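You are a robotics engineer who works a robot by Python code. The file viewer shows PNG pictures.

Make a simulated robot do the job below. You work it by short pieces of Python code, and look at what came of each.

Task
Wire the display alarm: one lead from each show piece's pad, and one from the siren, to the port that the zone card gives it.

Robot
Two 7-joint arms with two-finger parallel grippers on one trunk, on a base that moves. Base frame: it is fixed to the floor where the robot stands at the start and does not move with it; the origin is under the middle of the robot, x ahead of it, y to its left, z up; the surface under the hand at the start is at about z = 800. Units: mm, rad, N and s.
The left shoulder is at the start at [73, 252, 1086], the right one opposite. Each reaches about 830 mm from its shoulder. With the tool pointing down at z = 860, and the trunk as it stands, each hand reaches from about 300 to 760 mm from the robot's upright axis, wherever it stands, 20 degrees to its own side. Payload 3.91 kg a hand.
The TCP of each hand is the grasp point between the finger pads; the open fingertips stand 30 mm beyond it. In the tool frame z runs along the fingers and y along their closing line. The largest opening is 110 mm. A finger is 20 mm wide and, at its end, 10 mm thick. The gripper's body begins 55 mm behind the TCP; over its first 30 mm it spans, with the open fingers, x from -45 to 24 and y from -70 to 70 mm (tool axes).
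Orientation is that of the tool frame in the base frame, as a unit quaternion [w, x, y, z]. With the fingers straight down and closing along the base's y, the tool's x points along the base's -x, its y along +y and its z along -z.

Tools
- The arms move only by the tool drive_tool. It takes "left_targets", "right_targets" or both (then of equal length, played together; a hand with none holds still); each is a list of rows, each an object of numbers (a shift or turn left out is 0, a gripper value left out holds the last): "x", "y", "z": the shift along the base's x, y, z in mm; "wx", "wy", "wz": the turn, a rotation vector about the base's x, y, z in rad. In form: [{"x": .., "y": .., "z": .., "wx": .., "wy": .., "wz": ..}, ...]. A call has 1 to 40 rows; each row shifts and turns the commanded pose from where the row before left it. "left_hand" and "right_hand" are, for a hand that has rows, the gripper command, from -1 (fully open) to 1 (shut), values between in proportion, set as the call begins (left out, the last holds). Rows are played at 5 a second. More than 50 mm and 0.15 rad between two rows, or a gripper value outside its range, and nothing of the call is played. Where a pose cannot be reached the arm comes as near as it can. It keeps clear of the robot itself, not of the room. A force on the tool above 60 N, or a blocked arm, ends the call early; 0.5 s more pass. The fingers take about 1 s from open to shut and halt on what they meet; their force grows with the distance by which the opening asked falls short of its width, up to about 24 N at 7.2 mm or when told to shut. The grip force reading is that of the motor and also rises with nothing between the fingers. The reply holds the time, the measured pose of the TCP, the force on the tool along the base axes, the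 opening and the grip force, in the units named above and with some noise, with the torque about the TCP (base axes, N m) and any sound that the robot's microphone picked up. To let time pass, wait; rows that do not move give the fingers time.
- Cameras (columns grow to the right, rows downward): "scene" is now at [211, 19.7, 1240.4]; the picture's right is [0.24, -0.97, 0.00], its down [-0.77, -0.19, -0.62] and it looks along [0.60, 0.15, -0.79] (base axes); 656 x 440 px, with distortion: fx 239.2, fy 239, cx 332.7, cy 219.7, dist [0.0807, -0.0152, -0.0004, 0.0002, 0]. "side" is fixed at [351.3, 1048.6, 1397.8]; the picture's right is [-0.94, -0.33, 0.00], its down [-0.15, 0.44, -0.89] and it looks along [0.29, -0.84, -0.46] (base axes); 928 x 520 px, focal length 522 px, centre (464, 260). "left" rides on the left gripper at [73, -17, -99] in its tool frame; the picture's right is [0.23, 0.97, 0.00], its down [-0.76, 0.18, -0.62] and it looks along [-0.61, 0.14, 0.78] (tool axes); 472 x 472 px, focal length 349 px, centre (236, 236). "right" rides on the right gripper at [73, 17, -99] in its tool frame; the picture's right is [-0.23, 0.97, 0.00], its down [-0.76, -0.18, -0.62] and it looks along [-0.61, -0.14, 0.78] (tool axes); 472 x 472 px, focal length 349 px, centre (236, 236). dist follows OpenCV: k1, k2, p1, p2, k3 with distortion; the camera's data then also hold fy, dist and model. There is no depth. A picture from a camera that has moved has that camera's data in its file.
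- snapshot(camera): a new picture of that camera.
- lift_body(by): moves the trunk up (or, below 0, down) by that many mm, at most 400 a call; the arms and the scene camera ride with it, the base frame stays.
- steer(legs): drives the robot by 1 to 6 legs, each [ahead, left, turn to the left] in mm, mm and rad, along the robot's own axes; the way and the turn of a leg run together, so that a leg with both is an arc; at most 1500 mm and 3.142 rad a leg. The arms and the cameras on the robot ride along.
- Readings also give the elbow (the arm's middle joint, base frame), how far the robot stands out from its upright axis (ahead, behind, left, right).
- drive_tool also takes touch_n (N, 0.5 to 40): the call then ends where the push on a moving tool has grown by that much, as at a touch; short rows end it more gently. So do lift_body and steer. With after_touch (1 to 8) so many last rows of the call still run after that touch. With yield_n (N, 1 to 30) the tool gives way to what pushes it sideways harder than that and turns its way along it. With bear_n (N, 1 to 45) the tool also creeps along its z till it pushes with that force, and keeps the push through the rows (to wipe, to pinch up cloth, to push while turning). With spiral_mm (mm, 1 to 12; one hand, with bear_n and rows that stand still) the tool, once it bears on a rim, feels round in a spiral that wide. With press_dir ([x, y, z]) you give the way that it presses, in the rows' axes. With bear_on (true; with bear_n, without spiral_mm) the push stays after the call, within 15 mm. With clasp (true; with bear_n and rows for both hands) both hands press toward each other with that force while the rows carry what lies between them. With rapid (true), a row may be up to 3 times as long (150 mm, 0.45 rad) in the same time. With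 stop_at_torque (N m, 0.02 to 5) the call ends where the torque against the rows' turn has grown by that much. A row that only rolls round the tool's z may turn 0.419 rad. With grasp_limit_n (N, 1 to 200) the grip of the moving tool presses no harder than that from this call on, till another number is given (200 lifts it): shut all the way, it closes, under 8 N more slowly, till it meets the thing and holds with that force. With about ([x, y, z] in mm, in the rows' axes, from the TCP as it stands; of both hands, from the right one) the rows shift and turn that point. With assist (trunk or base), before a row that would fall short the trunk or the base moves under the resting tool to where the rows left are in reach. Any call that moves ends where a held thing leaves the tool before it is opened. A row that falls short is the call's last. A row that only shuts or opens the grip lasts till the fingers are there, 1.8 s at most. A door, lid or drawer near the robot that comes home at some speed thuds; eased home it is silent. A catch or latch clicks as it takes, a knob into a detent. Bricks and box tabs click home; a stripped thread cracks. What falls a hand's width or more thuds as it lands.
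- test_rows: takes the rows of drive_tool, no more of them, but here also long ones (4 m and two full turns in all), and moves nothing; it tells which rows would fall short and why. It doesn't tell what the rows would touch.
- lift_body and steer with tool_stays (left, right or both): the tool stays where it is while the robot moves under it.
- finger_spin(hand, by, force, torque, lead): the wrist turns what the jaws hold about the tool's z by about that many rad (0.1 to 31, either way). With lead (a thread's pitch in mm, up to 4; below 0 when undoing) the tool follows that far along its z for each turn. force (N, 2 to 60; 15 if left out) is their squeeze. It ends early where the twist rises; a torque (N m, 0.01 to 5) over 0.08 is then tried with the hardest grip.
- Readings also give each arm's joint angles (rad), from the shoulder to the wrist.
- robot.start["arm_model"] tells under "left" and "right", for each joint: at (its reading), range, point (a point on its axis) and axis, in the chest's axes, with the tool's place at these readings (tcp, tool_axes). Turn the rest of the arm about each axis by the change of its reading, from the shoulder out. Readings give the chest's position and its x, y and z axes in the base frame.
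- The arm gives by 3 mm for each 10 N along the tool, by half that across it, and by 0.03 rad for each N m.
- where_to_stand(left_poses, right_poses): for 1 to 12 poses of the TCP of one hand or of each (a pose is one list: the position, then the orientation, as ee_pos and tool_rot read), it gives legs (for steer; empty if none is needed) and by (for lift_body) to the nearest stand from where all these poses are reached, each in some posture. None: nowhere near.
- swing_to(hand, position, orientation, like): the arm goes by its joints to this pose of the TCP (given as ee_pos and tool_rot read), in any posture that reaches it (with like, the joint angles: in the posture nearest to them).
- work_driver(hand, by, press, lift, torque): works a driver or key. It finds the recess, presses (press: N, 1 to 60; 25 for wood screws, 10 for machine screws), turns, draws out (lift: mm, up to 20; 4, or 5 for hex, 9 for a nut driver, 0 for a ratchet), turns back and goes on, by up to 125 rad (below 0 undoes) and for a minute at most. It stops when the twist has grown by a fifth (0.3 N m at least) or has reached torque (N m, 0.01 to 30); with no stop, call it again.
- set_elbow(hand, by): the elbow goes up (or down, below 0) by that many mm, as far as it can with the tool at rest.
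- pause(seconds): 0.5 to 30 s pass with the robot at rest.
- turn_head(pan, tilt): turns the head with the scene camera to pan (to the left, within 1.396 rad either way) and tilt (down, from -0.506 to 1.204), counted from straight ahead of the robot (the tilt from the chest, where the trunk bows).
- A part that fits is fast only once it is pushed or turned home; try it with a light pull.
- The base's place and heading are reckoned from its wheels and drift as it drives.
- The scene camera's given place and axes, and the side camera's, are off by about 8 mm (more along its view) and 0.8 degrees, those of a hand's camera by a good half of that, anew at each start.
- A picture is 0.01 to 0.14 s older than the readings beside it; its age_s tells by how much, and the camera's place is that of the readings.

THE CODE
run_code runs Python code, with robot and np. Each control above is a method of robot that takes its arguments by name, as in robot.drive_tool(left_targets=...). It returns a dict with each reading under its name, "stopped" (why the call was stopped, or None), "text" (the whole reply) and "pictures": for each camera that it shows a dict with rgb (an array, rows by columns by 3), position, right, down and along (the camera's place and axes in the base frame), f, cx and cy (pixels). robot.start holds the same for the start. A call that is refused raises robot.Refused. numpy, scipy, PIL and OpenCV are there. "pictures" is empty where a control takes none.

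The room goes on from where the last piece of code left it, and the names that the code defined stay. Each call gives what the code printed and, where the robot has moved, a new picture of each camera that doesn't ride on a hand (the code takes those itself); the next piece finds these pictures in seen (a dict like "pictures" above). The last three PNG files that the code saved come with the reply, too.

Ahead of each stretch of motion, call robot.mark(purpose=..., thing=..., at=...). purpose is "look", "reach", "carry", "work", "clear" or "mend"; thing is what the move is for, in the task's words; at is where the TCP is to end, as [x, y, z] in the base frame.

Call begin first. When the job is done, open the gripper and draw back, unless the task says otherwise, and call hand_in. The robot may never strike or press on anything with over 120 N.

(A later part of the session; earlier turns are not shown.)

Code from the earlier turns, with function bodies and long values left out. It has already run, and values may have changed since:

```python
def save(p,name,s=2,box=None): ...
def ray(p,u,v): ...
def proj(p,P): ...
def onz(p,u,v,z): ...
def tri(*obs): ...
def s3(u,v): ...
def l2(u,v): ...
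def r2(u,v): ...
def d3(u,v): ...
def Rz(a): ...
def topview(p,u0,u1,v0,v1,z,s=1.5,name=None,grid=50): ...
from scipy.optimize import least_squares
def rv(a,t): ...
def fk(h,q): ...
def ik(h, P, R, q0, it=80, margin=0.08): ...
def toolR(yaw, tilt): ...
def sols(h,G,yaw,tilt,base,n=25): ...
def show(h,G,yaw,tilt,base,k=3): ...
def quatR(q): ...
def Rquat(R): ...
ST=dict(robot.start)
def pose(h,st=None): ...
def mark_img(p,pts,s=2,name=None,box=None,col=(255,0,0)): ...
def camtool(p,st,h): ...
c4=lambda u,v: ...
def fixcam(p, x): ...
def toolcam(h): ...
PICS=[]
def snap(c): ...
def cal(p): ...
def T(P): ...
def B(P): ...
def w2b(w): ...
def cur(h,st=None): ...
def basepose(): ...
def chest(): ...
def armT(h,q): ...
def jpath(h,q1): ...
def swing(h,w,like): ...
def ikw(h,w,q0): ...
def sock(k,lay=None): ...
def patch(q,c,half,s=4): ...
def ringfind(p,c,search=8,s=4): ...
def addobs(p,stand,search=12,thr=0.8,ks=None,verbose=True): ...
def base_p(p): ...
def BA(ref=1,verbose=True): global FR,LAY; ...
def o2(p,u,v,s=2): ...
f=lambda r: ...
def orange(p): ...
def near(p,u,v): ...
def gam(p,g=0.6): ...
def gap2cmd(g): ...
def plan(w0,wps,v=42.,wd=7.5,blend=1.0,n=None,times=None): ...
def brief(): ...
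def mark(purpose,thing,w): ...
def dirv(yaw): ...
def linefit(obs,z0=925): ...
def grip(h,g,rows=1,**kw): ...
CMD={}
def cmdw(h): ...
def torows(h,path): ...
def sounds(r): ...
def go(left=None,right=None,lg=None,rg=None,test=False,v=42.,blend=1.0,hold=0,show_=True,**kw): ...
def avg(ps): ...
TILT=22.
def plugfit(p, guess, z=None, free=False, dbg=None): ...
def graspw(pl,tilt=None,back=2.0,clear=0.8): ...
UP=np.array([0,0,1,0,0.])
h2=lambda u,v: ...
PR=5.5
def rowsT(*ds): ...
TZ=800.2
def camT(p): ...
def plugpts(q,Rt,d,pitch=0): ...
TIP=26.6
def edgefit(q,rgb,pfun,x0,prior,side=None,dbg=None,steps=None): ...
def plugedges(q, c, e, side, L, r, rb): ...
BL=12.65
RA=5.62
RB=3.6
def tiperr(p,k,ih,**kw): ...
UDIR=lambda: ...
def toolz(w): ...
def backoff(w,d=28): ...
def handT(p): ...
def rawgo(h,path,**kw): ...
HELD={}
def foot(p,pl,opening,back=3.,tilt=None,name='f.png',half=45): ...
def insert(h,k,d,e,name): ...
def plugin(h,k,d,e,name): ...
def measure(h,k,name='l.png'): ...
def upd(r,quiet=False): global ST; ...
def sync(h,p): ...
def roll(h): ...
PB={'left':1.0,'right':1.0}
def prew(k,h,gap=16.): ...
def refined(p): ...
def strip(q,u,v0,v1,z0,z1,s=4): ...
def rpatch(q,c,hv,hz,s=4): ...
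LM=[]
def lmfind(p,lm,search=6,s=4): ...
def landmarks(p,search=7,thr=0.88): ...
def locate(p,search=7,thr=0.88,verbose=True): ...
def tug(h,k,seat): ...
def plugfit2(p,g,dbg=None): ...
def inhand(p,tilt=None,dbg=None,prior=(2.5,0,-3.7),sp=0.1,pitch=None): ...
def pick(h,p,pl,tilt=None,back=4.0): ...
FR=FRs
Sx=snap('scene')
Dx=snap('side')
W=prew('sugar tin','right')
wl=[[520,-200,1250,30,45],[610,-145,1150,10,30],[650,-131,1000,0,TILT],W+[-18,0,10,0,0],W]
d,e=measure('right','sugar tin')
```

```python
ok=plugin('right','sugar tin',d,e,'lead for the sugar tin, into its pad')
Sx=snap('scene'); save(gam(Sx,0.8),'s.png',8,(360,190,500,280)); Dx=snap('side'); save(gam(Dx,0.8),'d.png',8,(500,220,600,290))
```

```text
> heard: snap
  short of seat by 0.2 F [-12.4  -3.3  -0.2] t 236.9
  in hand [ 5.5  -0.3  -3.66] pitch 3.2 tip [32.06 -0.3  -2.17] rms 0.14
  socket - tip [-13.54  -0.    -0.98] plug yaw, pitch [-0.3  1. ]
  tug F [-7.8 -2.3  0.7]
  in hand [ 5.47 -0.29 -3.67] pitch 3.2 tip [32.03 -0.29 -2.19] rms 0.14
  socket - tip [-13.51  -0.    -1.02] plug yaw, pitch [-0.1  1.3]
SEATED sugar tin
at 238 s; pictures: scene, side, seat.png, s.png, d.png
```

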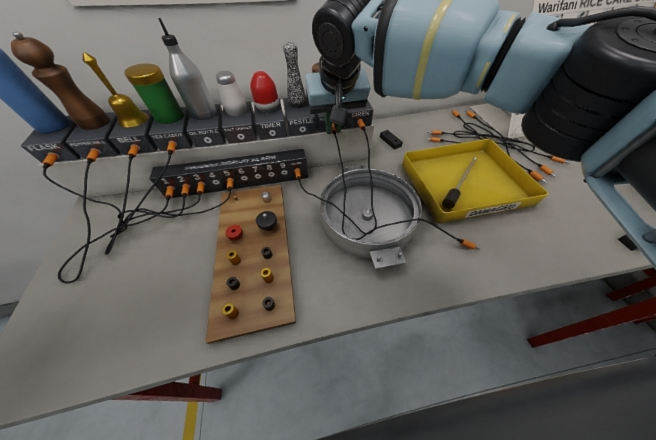

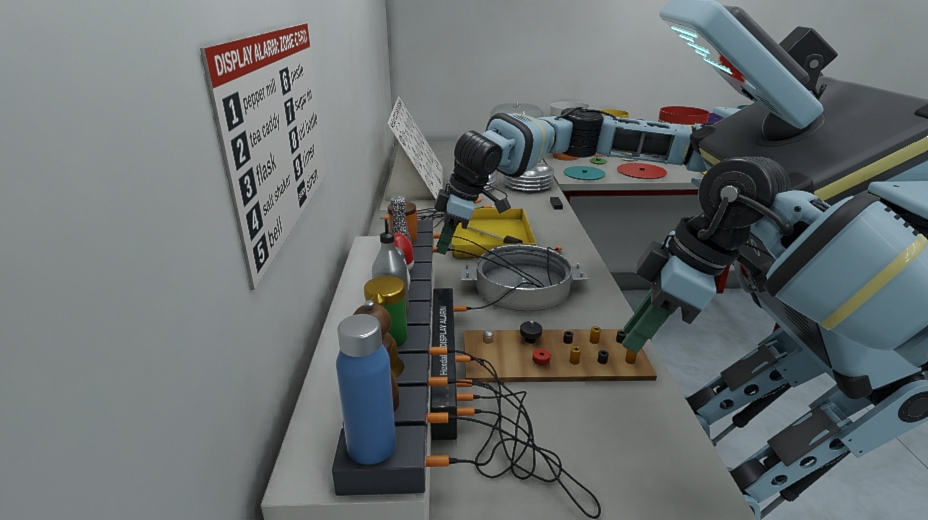

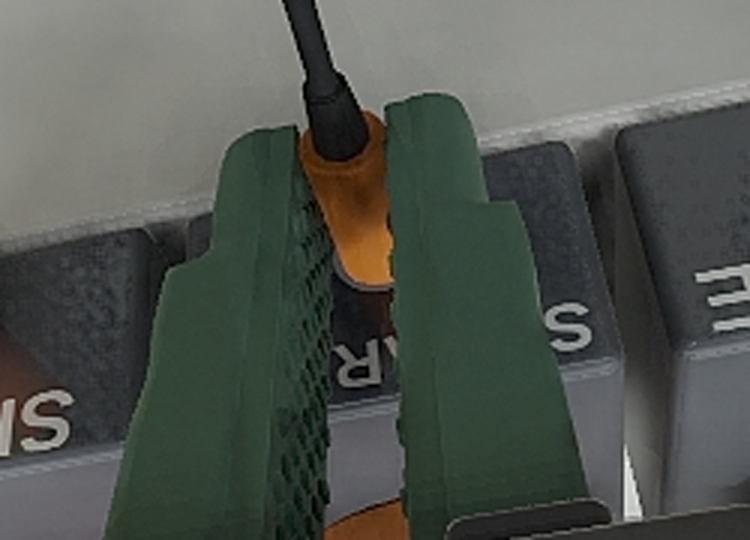

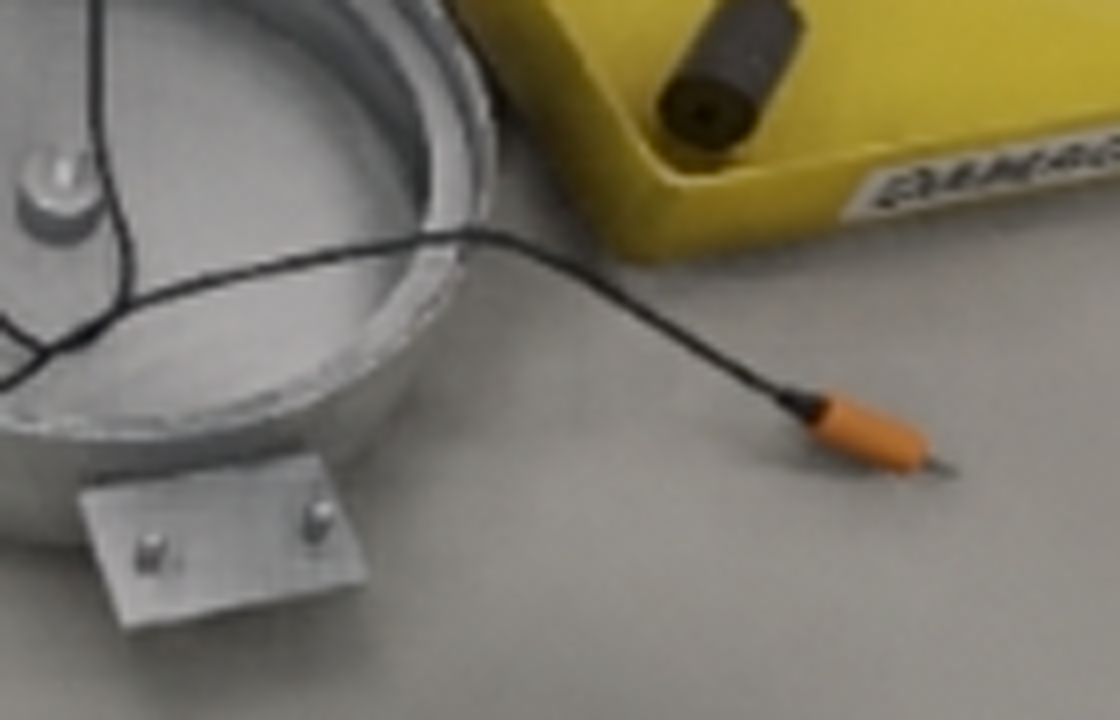

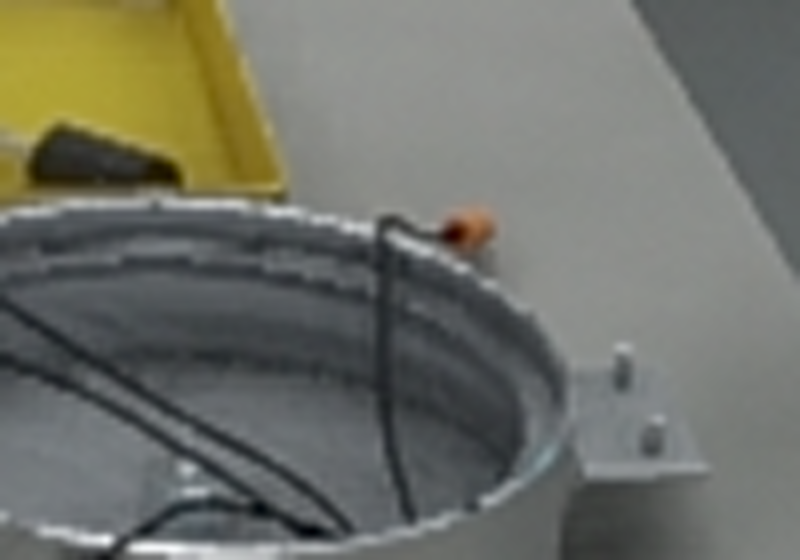

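```python
def restz(pit):
    a=np.radians(abs(pit)); return TZ+0.6+max(PR*np.cos(a)+BL*np.sqrt(np.sin(a)**2+1e-5),1.75+(TIP-1.75)*np.sin(a))
def evec(yaw,pit): a=np.radians(pit); return dirv(yaw)[:3]*np.cos(a)+[0,0,np.sin(a)]
def from_ends(p,tip_uv,boot_uv):
    q=cal(p); t=T(onz(q,*tip_uv,TZ+1.8)); o,dv=ray(q,*boot_uv); o=T(o); dv=dv@Rz(FR[2]); L=TIP+BL+9
    b_=(o-t)@dv; disc=b_**2-((o-t)@(o-t)-L*L); s_=-b_-np.sqrt(max(disc,0)); bt=o+s_*dv; e=(t-bt)/np.linalg.norm(t-bt); m=t-TIP*e
    return np.array([m[0],m[1],np.degrees(np.arctan2(e[1],e[0])),np.degrees(np.arcsin(e[2]))])
def plugfit2(p,g,dbg=None):
    q=cal(p); pit=g[3] if len(g)>3 else 0
    if pit>-12: g=np.r_[plugfit(p,g[:3]),min(pit,-2)]
    else:
        # coarse: centre of the orange blob
        c=proj(q,B([g[0],g[1],restz(pit)])); o=min(orange(gam(p,1.0)),key=lambda o:np.hypot(o[0]-c[0],o[1]-c[1])-0.02*min(o[2],500)); m=T(onz(q,o[0],o[1],restz(pit)))-1.5*dirv(g[2])[:3]; g=np.r_[m[:2],g[2],pit]
    pf=lambda x:plugedges(q,B([x[0],x[1],restz(x[3])]),Rz(FR[2])@evec(x[2],x[3]),0,BL,RA,RB)
    x=g
    for _ in range(2): x,E,rms=edgefit(q,p['rgb'],pf,x,lambda x:[(x[3]-pit)/10])
    print('  edge fit',np.array2string(x,precision=2),round(rms,2))
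    if dbg:
        c=E.mean(0).astype(int); mid=np.array([x[0],x[1],restz(x[3])]); ev=evec(x[2],x[3])
        mark_img(gam(p,0.7),np.vstack([E,proj(q,B([mid+TIP*ev,mid-(BL+9)*ev]))]),6,dbg,(max(0,c[0]-50),max(0,c[1]-60),c[0]+50,c[1]+50),(0,255,255))
    return x
def graspair(pl,back=4.0,rel=None):
    rel=TILT if rel is None else rel; e=evec(pl[2],pl[3]); n=evec(pl[2],pl[3]+90)
    return np.r_[np.array([pl[0],pl[1],restz(pl[3])])-back*e+3.2*n,pl[2],rel+pl[3]]
g=from_ends(Sx,(360+958/8-.5,190+473/8-.5),(360+782/8-.5,190+398/8-.5)); print(g)
w=cmdw('right'); w[0]-=3.4; rawgo('right',[w,w,w]); print(np.array(ST['right_ft_force'])@Rz(FR[2]))
G=graspair(g); print(G)
wl=[backoff(w,38),[590,-200,985,-35,15],[450,-310,920,-100,0],G+32*UP]
go(right=wl,test=True)
```

```text
[ 413.7 -342.1 -119.2  -17.2]
[-1.  -2.6  1.9]
[ 415.1 -339.5  814.1 -119.2    4.8]
20 rows: every row is in reach
at 239 s; pictures: scene, side
```

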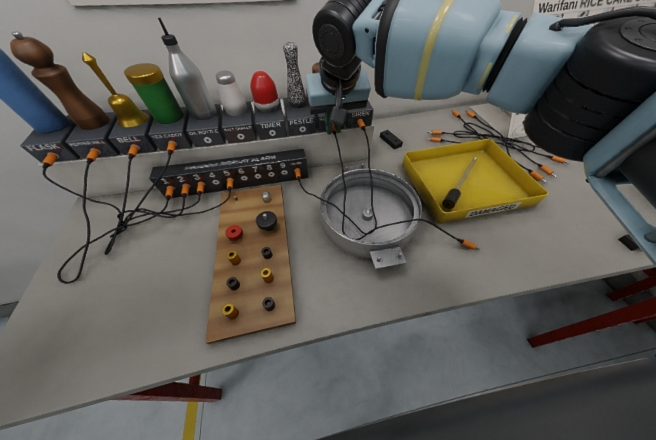

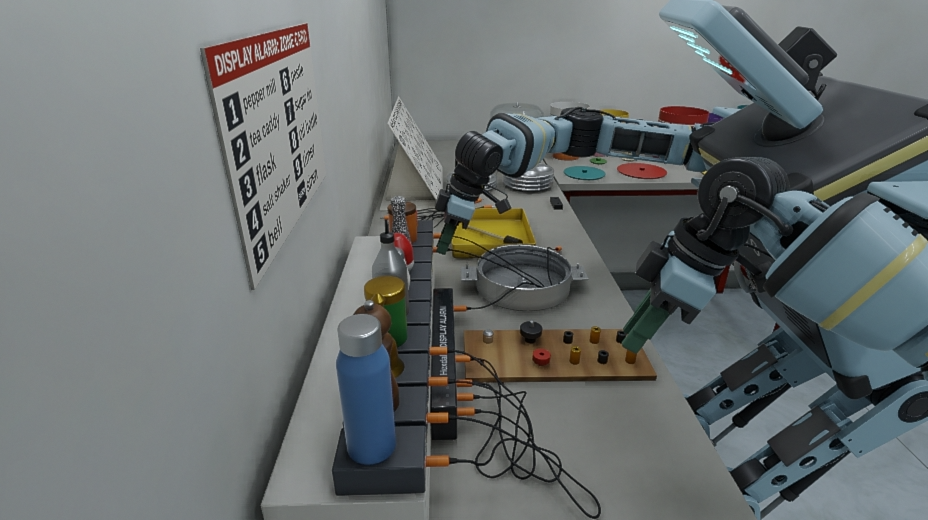

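```python
def tug(h,k,seat):
    w=cmdw(h); F=(np.array(ST[h+'_ft_force'])@Rz(FR[2]))[0]
    w1=w.copy(); w1[0]-=1.2+max(0,-F)/(3.0 if h=='left' else 2.3)
    r=rawgo(h,[w1,w1,w1]); F=np.array(ST[h+'_ft_force'])@Rz(FR[2]); print('  tug F',F)
    q=snap(h); ih=inhand(q,HELD[h]['tilt'],prior=HELD[h]['mid']); d2,e=tiperr(q,k,ih,verbose=False); return d2,q
mark('clear','lead for the sugar tin',backoff(w)); grip('right',26)
mark('reach','other plug of the lead for the sugar tin',G)
r=go(right=wl,hold=1)
q=snap('right'); save(gam(q,0.7),'l.png',2); pl=plugfit2(q,g,dbg='f.png')
```

```text
right open 25.6 grip 0.1 F [-0.3 -0.1 -0.5] t 239.4
  left [ 472.7  330.2 1018.5  -20.1   22. ] open 22.5 F [-0.2  0.4 -0.9] q [ 2.09  1.28 -1.11  2.13  1.62 -1.62  0.51] elb [ 199.  560. 1099.]
  right [ 418.  -340.4  847.6 -119.1    4.6] open 25.6 F [ 0.5  0.1 -0.7] q [ 2.15  1.19 -1.7   2.13  1.52 -1.57  3.01] elb [ 219. -555. 1087.]
  edge fit [ 409.02 -342.66 -118.51  -18.65] 0.23
at 244 s; pictures: scene, side, l.png, f.png
```

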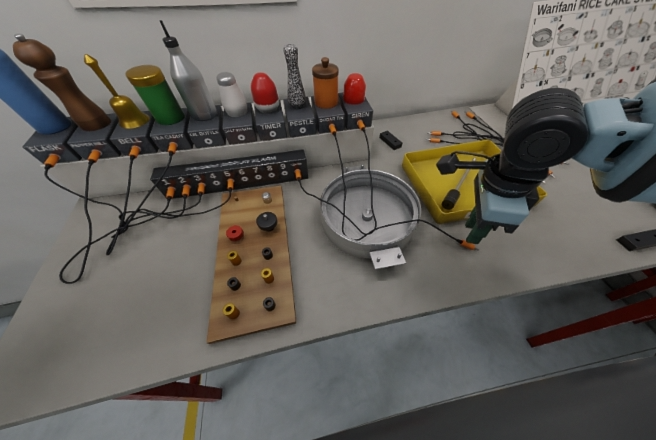

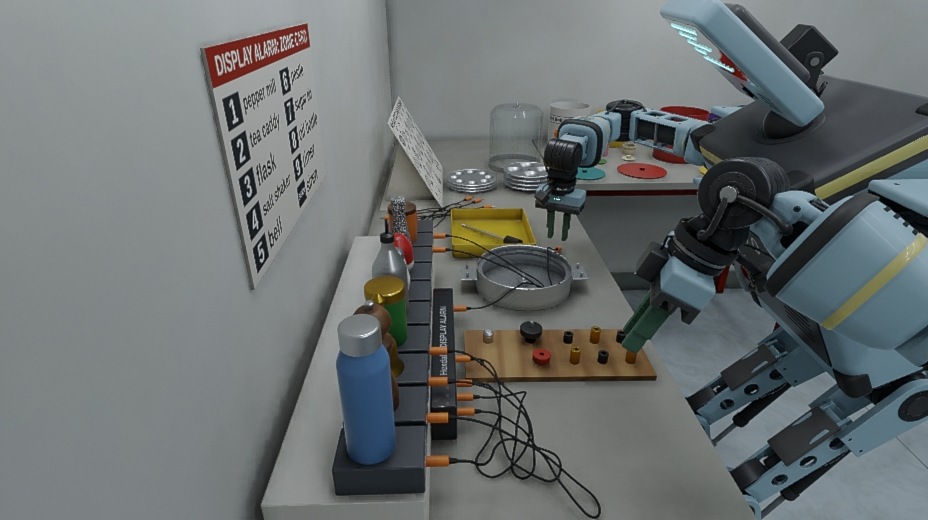

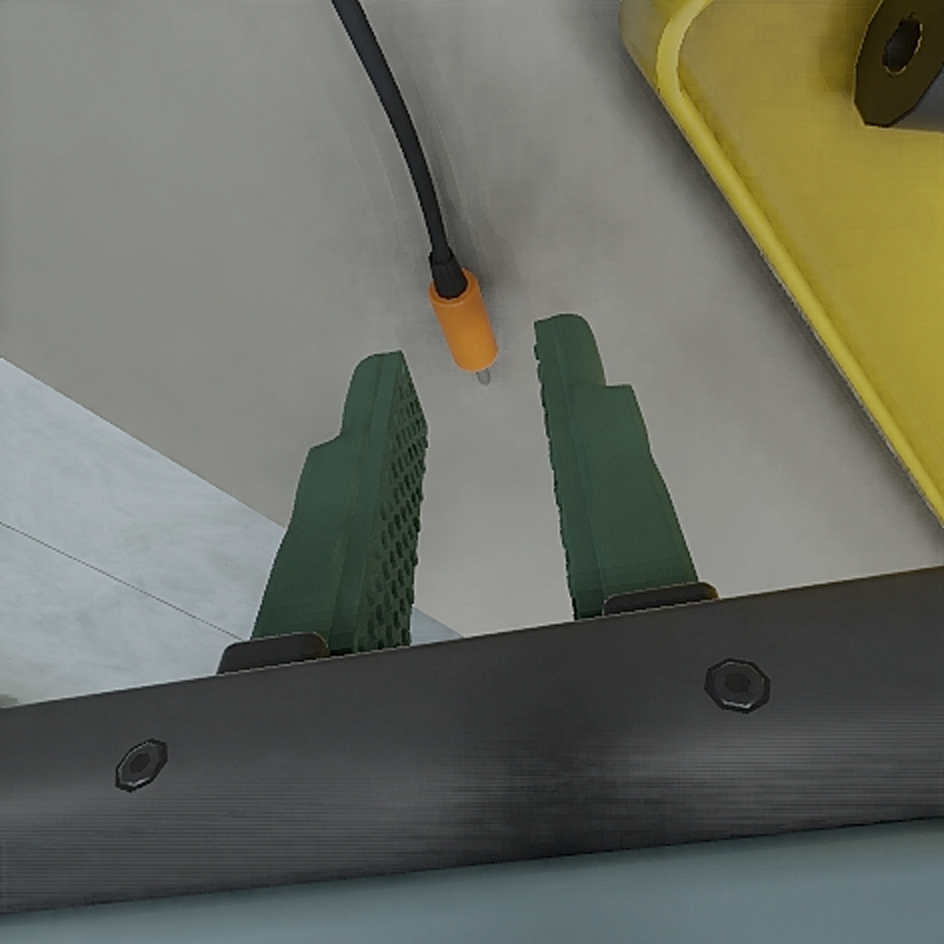

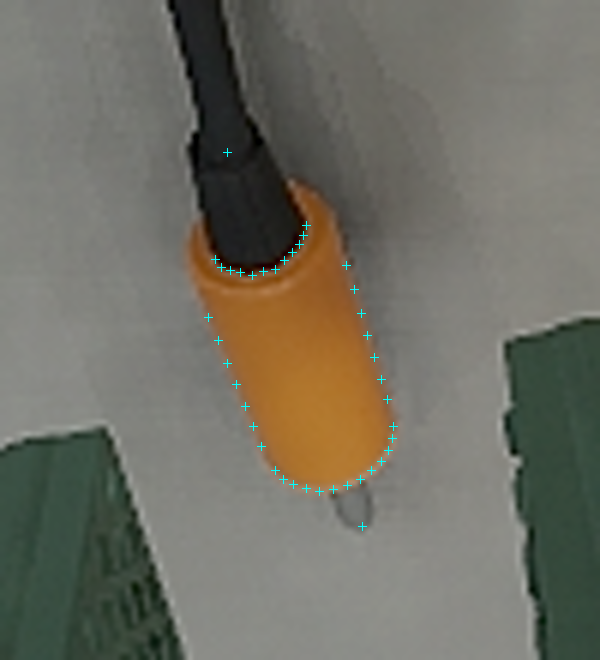

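```python
def pickair(h,p,pl,back=4.0):
    pl=np.array(pl,float); pl[3]-=PB[h]
    sync(h,p); w0=cmdw(h); G=graspair(pl,back); G[3]+=360*round((w0[3]-G[3])/360); Gw=G.copy(); off=w0-handT(p); off[2:]=0; G=G+np.clip(off,-1.5,1.5)
    r=go(**{h:[G+max(14,(w0[2]-G[2])*0.6)*UP,G]},v=15,blend=0.6,hold=1,show_=False)
    q0=snap(h); ht0=handT(q0); print('  at',ht0,'planned',Gw,'F',np.array(ST[h+'_ft_force'])@Rz(FR[2]))
    grip(h,0); q=snap(h); ht=(handT(q)+ht0)/2
    if not 9.5<ST[h+'_opening']<12: print('  ODD WIDTH'); return None
    dz=(Gw[2]-ht[2])*0.6
    HELD[h]=inhand(q,TILT,dbg='ih.png',prior=(back,0.2 if h=='left' else -0.25,-3.2+dz),pitch=PB[h]); return q
q2=pickair('right',q,pl)
if q2 is not None:
    W=prew(7,'right',10); w=cmdw('right'); print(W)
    wl=[w+[5,5,70,5,3],[470,-230,1010,-60,18],[550,-60,1040,-10,TILT],W+[-25,-15,90,0,0],W+[-3,0,30,0,0],W]
    go(right=wl,test=True)
    mark('carry',"lead for the sugar tin, to port 7",prew(7,'right',-13))
    r=go(right=wl,hold=2,v=34); d,e=measure('right',7)
```

```text
at [ 411.9 -339.4  813.2 -118.5    2.8] planned [ 410.3 -340.3  815.2 -118.5    2.5] F [ 0.5  0.7 -0.1]
  right open 10.6 grip 23.6 F [-0.1 -0.4  0.1] t 245.6
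  in hand [ 3.24 -0.1  -2.  ] pitch 0.6 tip [29.84 -0.1  -1.71] rms 0.19
[646.7  62.3 834.9   0.   22. ]
25 rows: every row is in reach
  left [ 472.7  330.1 1018.4  -20.1   22. ] open 22.5 F [0.2 0.7 0.1] q [ 2.1   1.28 -1.11  2.13  1.62 -1.62  0.51] elb [ 200.  561. 1097.]
  right [648.6  61.1 834.2   0.   22.4] open 10.6 F [ 1.  -0.3 -0.6] q [ 2.1  -0.1  -1.74  1.    1.29 -1.26  1.17] elb [ 398. -193. 1073.]
  in hand [ 3.34 -0.09 -1.98] pitch 1.1 tip [29.94 -0.09 -1.48] rms 0.21
  locate: [6, 9, ('d', 5), ('d', 6), ('d', 9), ('d', 10)] shift [ 0.  -0.4 -2.2] turn [0.  0.  0.1] rms 0.16
  socket - tip [ 8.66  0.05 -1.87] plug yaw, pitch [-0.   1.5]
at 252 s; pictures: scene, side, ih.png, l.png
```

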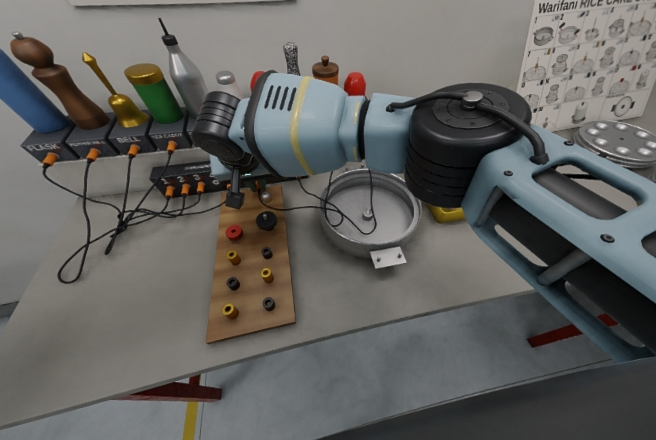

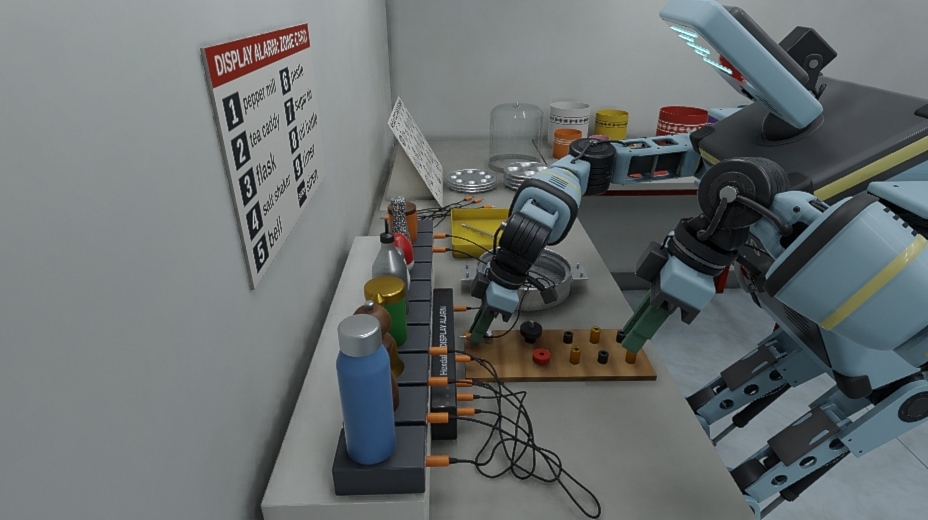

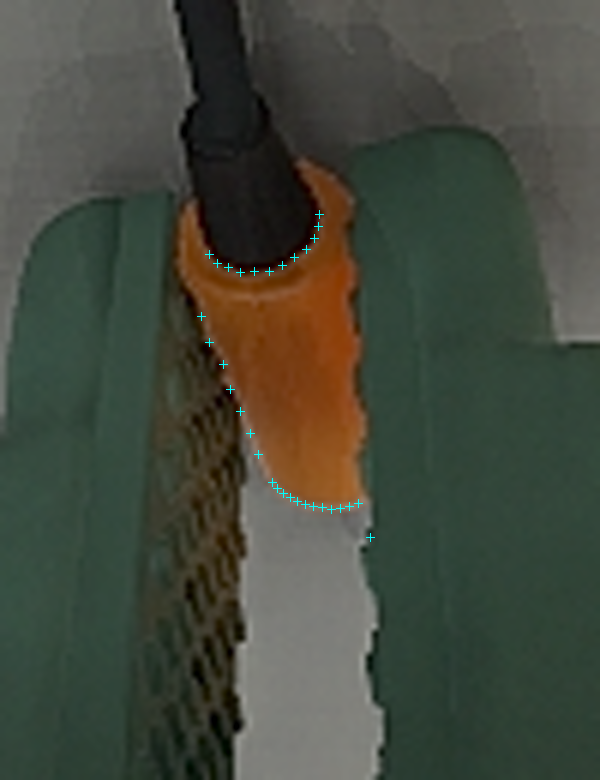

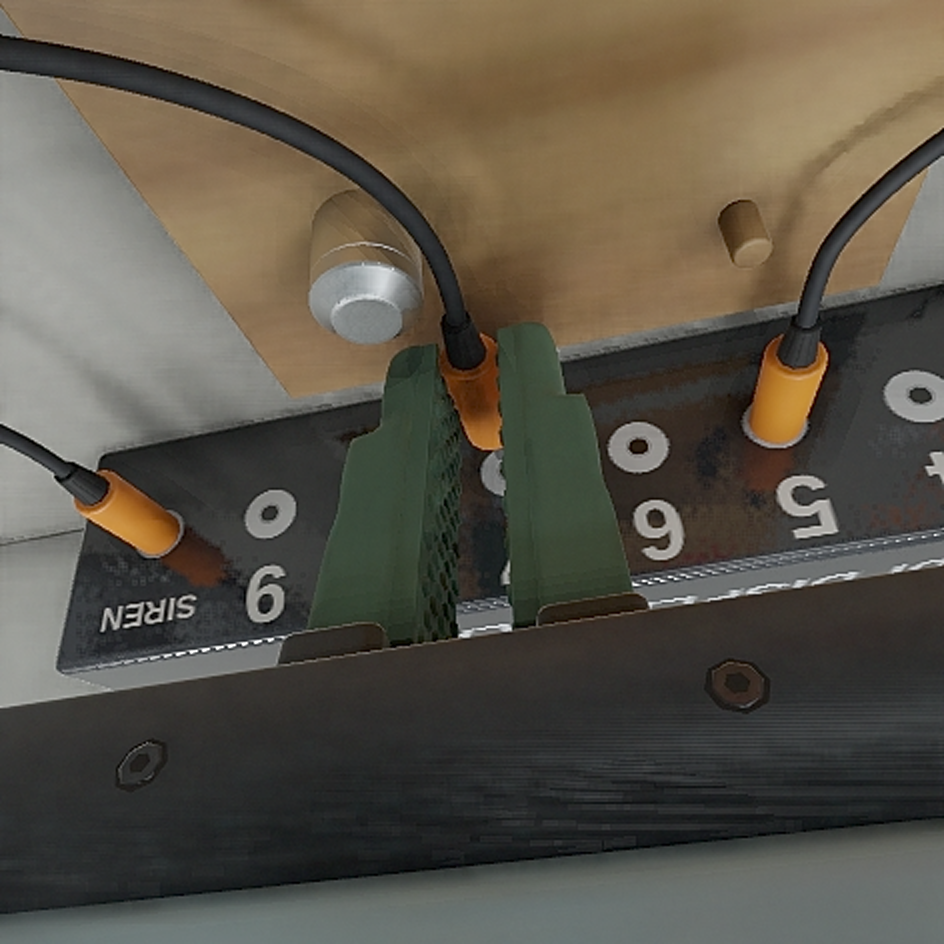

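```python
HELD['right']['mid']=np.array([4,-0.2,-2.5]); d,e=measure('right',7)
ok=plugin('right',7,d,e,'lead for the sugar tin, into port 7'); save(gam(PICS[-1],0.7),'l.png',2)
```

```text
in hand [ 4.07 -0.22 -2.48] pitch 1.3 tip [30.67 -0.22 -1.86] rms 0.22
  locate: [6, 9, ('d', 5), ('d', 6), ('d', 9), ('d', 10)] shift [ 0.  -0.4 -2.2] turn [0.  0.  0.1] rms 0.16
  socket - tip [ 7.93  0.17 -1.49] plug yaw, pitch [-0.   1.8]
  stop: stopped in row 12 (right hand): the force on the tool changed by as much as was asked; the commanded pose now 
  > heard: snap
  short of seat by -0.4 F [-4.4 -1.3  0.3] t 254.7
  in hand [ 3.81 -0.18 -2.47] pitch 1.9 tip [30.39 -0.18 -1.58] rms 0.19
  socket - tip [-12.69  -0.12  -1.4 ] plug yaw, pitch [-0.1  1.1]
  tug F [ 4.3 -0.3  0.2]
  in hand [ 3.83 -0.16 -2.47] pitch 1.9 tip [30.41 -0.16 -1.58] rms 0.18
  socket - tip [-12.62  -0.11  -1.49] plug yaw, pitch [-0.1  1.7]
SEATED 7
at 256 s; pictures: scene, side, seat.png, l.png
```

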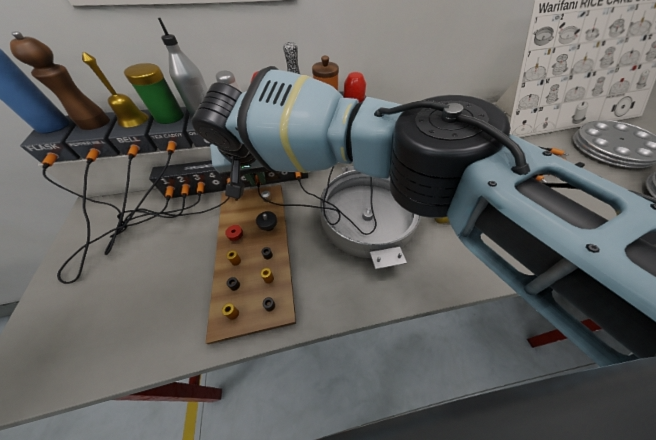

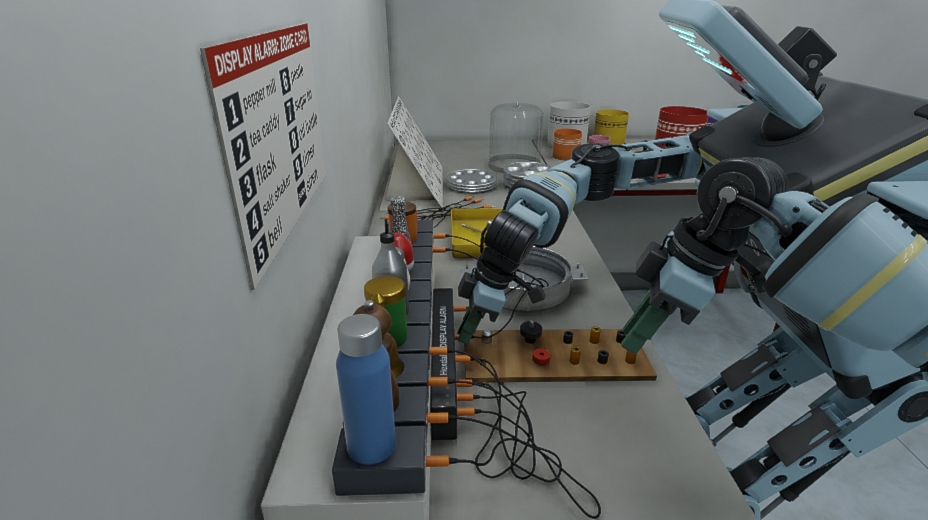

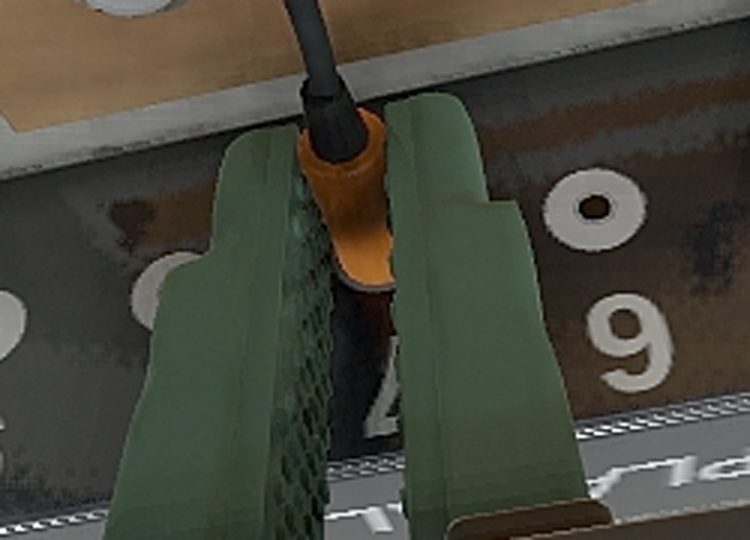

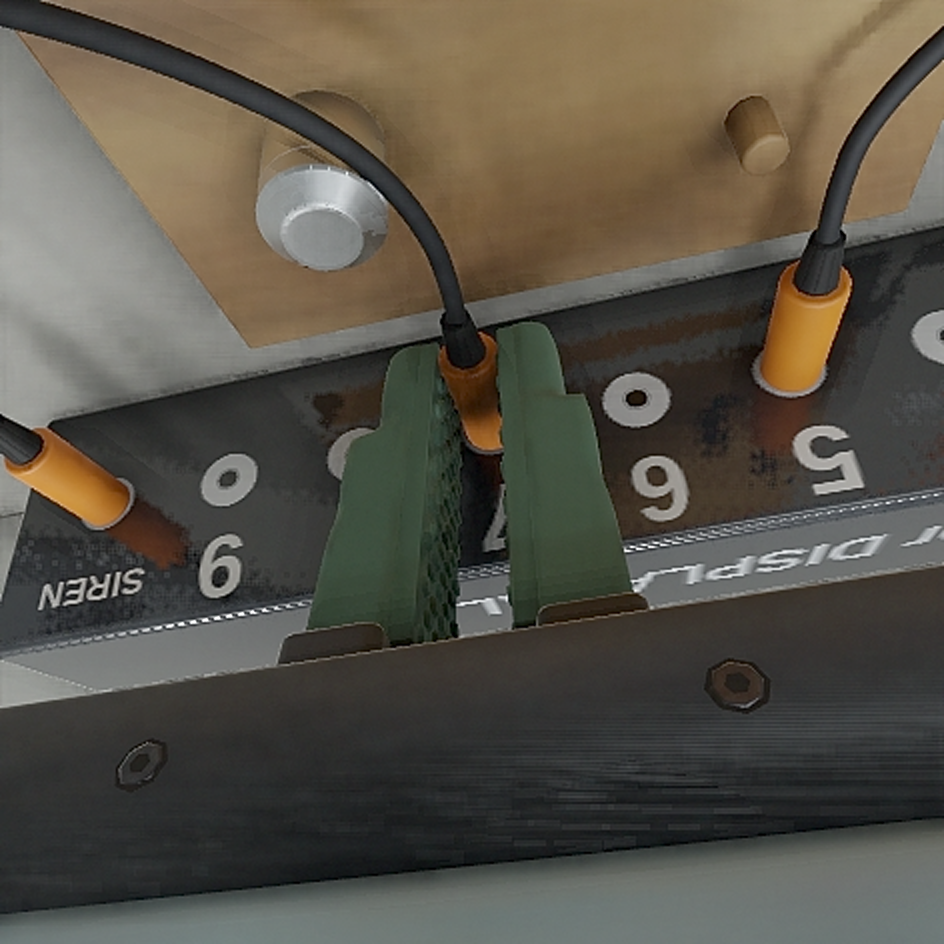

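```python
w=cmdw('right'); LOOK=np.array([590,-385,915,-25,-5.])
wl=[backoff(w,45),[600,-30,965,0,18],[580,-280,960,-15,5],LOOK]
go(right=wl,test=True)
mark('clear','lead for the sugar tin',backoff(w)); grip('right',20)
mark('reach','lead for the pestle',LOOK+[100,-200,0,0,0])
r=go(right=wl[:2],show_=False,blend=0.6)
r=go(right=wl[2:],rg=80,blend=0.8)
def drive(u,v,head=0.,**kw):
    b=basepose(); d=Rz(-np.radians(b[2]))@np.array([u-b[0],v-b[1],0]); turn=np.radians(head-b[2]); turn=0 if abs(turn)<0.02 else turn
    r=upd(robot.steer(legs=[[float(d[0]),float(d[1]),float(turn)]],**kw)); sounds(r); CMD.clear(); print('base',basepose(),'t',ST['t']); return r
print(basepose())
r=drive(100,-200); brief()
Rs=[snap('right') for _ in range(4)]; Ra=avg(Rs); save(gam(Ra,0.55),'r.png',4,(60,0,440,300)); Sx=snap('scene'); addobs(Sx,None,14,0.85);
```

```text
16 rows: every row is in reach
  right open 20.5 grip 0.1 F [-0.8 -0.  -0.9] t 256.7
  left [ 472.4  330.3 1020.1  -20.1   22. ] open 22.5 F [-0.5 -0.1 -0.7] q [ 2.13  1.29 -1.14  2.13  1.62 -1.61  0.51] elb [ 197.  562. 1098.]
  right [ 592.  -384.9  912.   -25.1   -4.9] open 79.6 F [ 0.4 -0.5  0.2] q [ 2.19  0.83 -1.58  1.24  1.67 -1.7   0.84] elb [ 314. -481. 1103.]
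[-0.5 -1.1 -0.5]
base [  99.6 -202.4   -0.9] t 263.5
  left [ 573.5  124.7 1018.4  -20.6   22. ] open 22.5 F [ 0.3 -0.2 -0.6] q [ 2.13  1.29 -1.14  2.13  1.62 -1.61  0.51] elb [ 300.  359. 1096.]
  right [ 686.4 -589.4  912.4  -25.2   -4.9] open 79.6 F [ 0.1  0.9 -0.4] q [ 2.19  0.83 -1.58  1.24  1.67 -1.7   0.83] elb [ 410. -686. 1105.]
scene [(4, 0.93, [-2.8, 1.1]), (6, 0.95, [-2.4, 0.8]), (8, 0.95, [-2.3, 0.9]), (9, 0.96, [-2.2, 0.8]), ('oil bottle', 0.98, [-2.5, 0.3]), ('salt shaker', 0.98, [-2.3, 0.3]), ('timer', 0.98, [-2.0, 0.3]), ('pestle', 0.98, [-1.9, 0.4])]
at 263 s; pictures: scene, side, r.png
```

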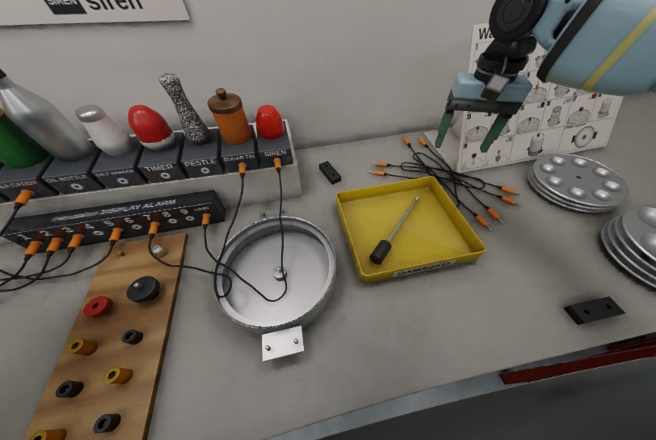

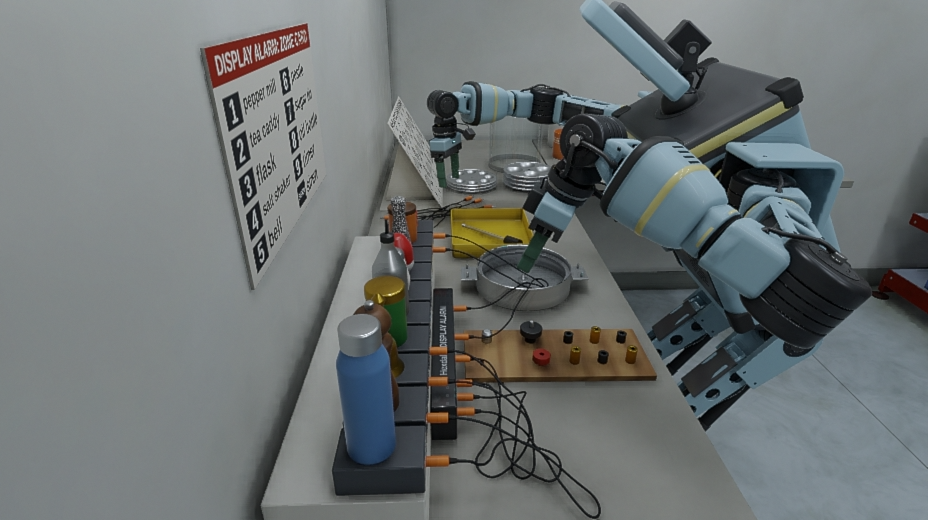

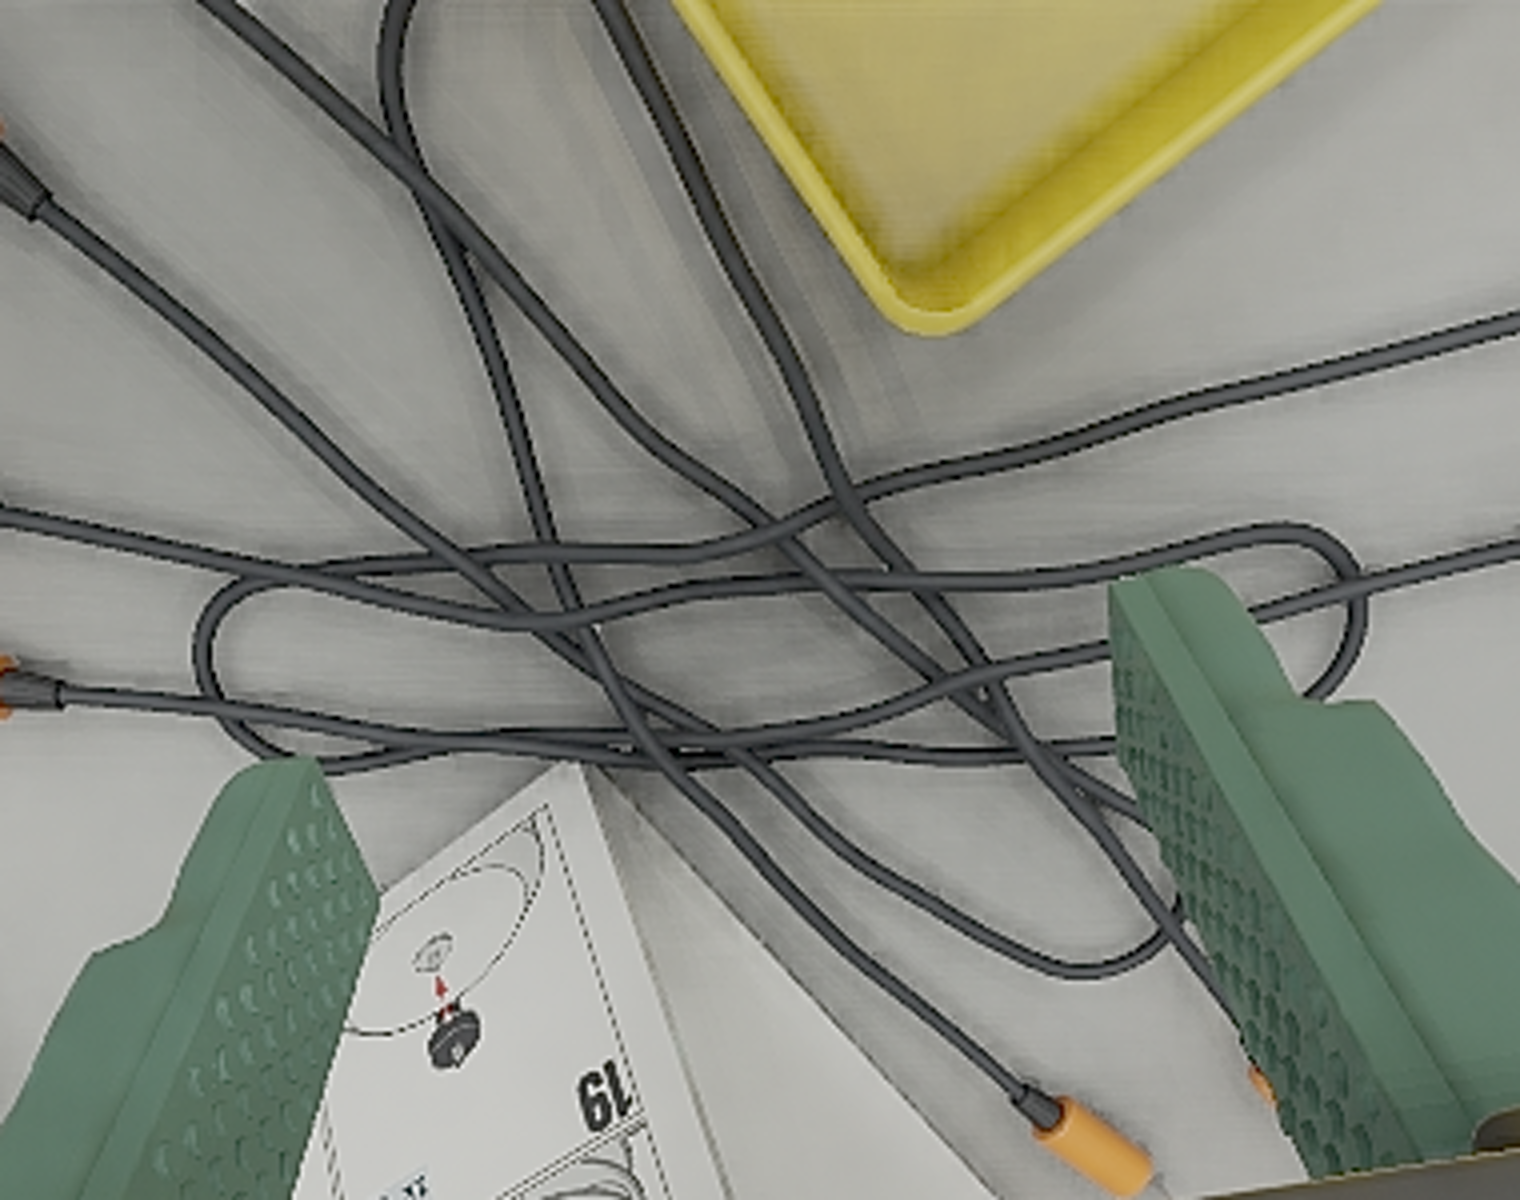

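```python
def reloc(p=None,search=14):
    global FR
    p=p or snap('scene'); found=addobs(p,None,search,0.88,verbose=False); q=cal(p)
    ks=[k for k,_ in found]; uv=np.array([r[0] for _,r in found]); Pt=np.array([sock(k) for k in ks]); F0=FR.copy()
    if len(ks)<3:
        fl=[(lm[1],r[0]) for lm in LM for r in[lmfind(p,lm,8)] if r and r[1]>0.8]
        if fl: Pt=np.array(list(Pt)+[a for a,_ in fl]); uv=np.array(list(uv)+[b for _,b in fl])
    if len(Pt)<2: print('reloc: too few',ks); return
    def res(x): 
        F=F0+[x[0],x[1],x[2]/1000]; return np.r_[(proj(q,Pt@Rz(F[2]).T+[F[0],F[1],x[3]])-uv).ravel()/0.2,x[:2]/10,x[2]/6,x[3]/1.5]
    s=least_squares(res,np.zeros(4),loss='soft_l1'); FR=F0+[s.x[0],s.x[1],s.x[2]/1000]; CMD.clear()
    print('reloc',len(Pt),s.x,'rms',round(float(np.sqrt(np.mean(s.fun[:-4]**2))*0.2),2),'base',basepose())
reloc(Sx)
g=plugfit(Sx,(598,-705,-140)); G=graspw(g,clear=0,back=4)
wl=[[640,-650,910,-85,8],G+[0,0,60,0,0],G+32*UP]
go(right=wl,test=True)
mark('reach','lead for the pestle',G)
r=go(right=wl,rg=19,hold=1)
q=snap('right'); save(gam(q,0.7),'l.png',2); pl=plugfit2(q,g); foot(q,pl,19,4)
```

```text
reloc 8 [ 1.5 -0.6 -0.5 -0.5] rms 0.04 base [  98.6 -201.3   -0.9]
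  plug [ 597.82 -699.29 -144.93    5.13   25.25] rms 0.44
20 rows: every row is in reach
  left [ 572.2  125.4 1018.7  -20.5   22. ] open 22.5 F [ 0.9 -0.1  1. ] q [ 2.14  1.28 -1.14  2.13  1.63 -1.62  0.51] elb [ 300.  359. 1097.]
  right [ 599.8 -697.6  840.  -144.9   22.1] open 18.6 F [-0.4 -0.4  0.4] q [ 2.11  1.   -1.7   1.35  1.49 -1.81  2.85] elb [ 368. -722. 1078.]
  plug [ 594.1  -700.69 -142.06    5.95   24.39] rms 0.61
  edge fit [ 594.79 -700.19 -141.21    1.1 ] 0.27
at 268 s; pictures: scene, side, l.png, f.png
```

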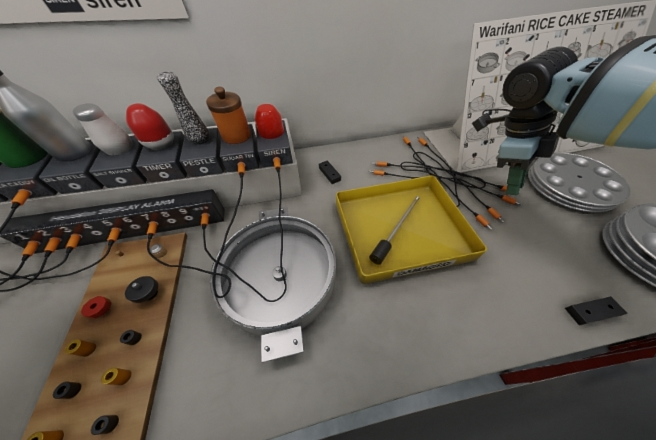

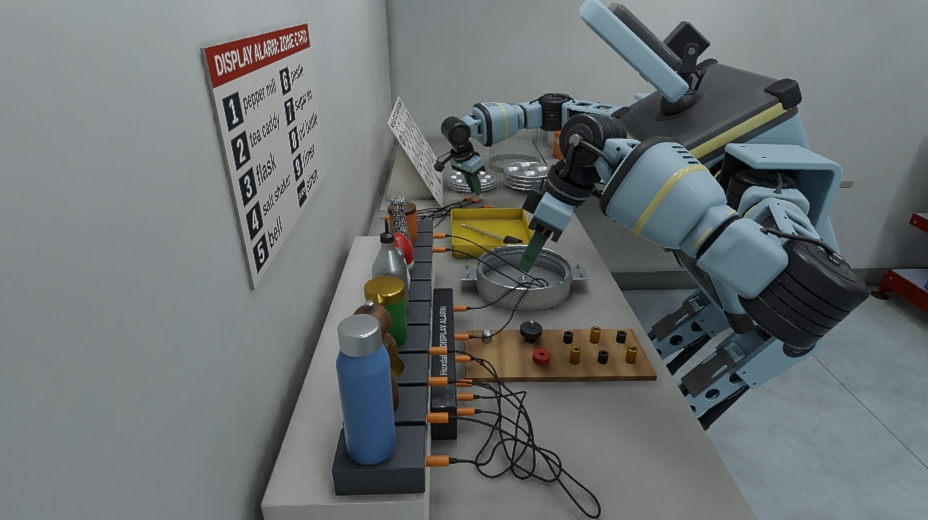

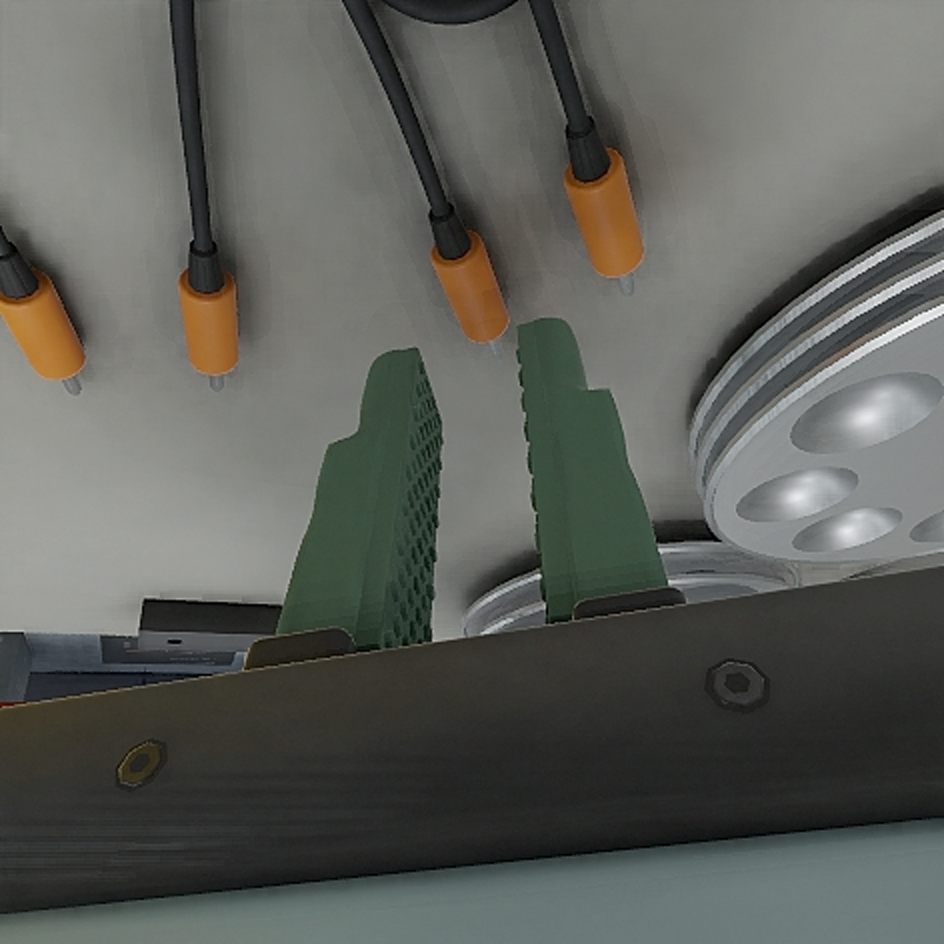

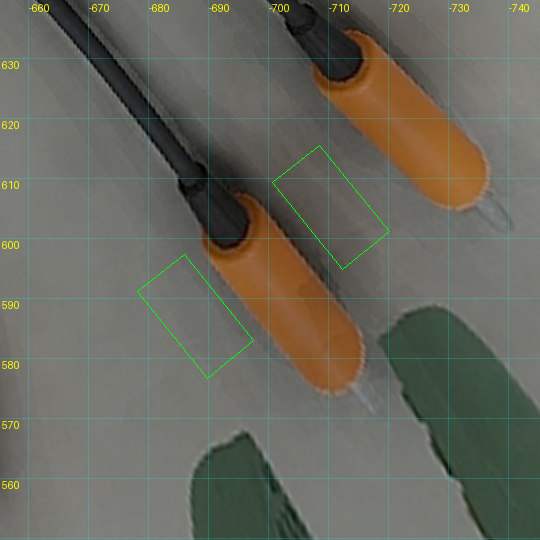

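```python
brief()
print(basepose(), pl, cur('right'), cur('left'))
import inspect
ps=snap('scene'); save(ps,'s.png',2)
pd=snap('side'); save(pd,'d.png',1.5)
q=snap('right'); save(q,'r.png',2)
```

```text
left [ 572.2  125.4 1018.7  -20.5   22. ] open 22.5 F [ 0.9 -0.1  1. ] q [ 2.14  1.28 -1.14  2.13  1.63 -1.62  0.51] elb [ 300.  359. 1097.]
  right [ 599.8 -697.6  840.  -144.9   22.1] open 18.6 F [-0.4 -0.4  0.4] q [ 2.11  1.   -1.7   1.35  1.49 -1.81  2.85] elb [ 368. -722. 1078.]
[  98.8 -201.7   -0.9] [ 594.8 -700.2 -141.2    1.1] [ 599.8 -697.6  840.  -144.9   22.1] [ 572.2  125.4 1018.7  -20.5   22. ]
at 268 s; pictures: s.png, d.png, r.png
```

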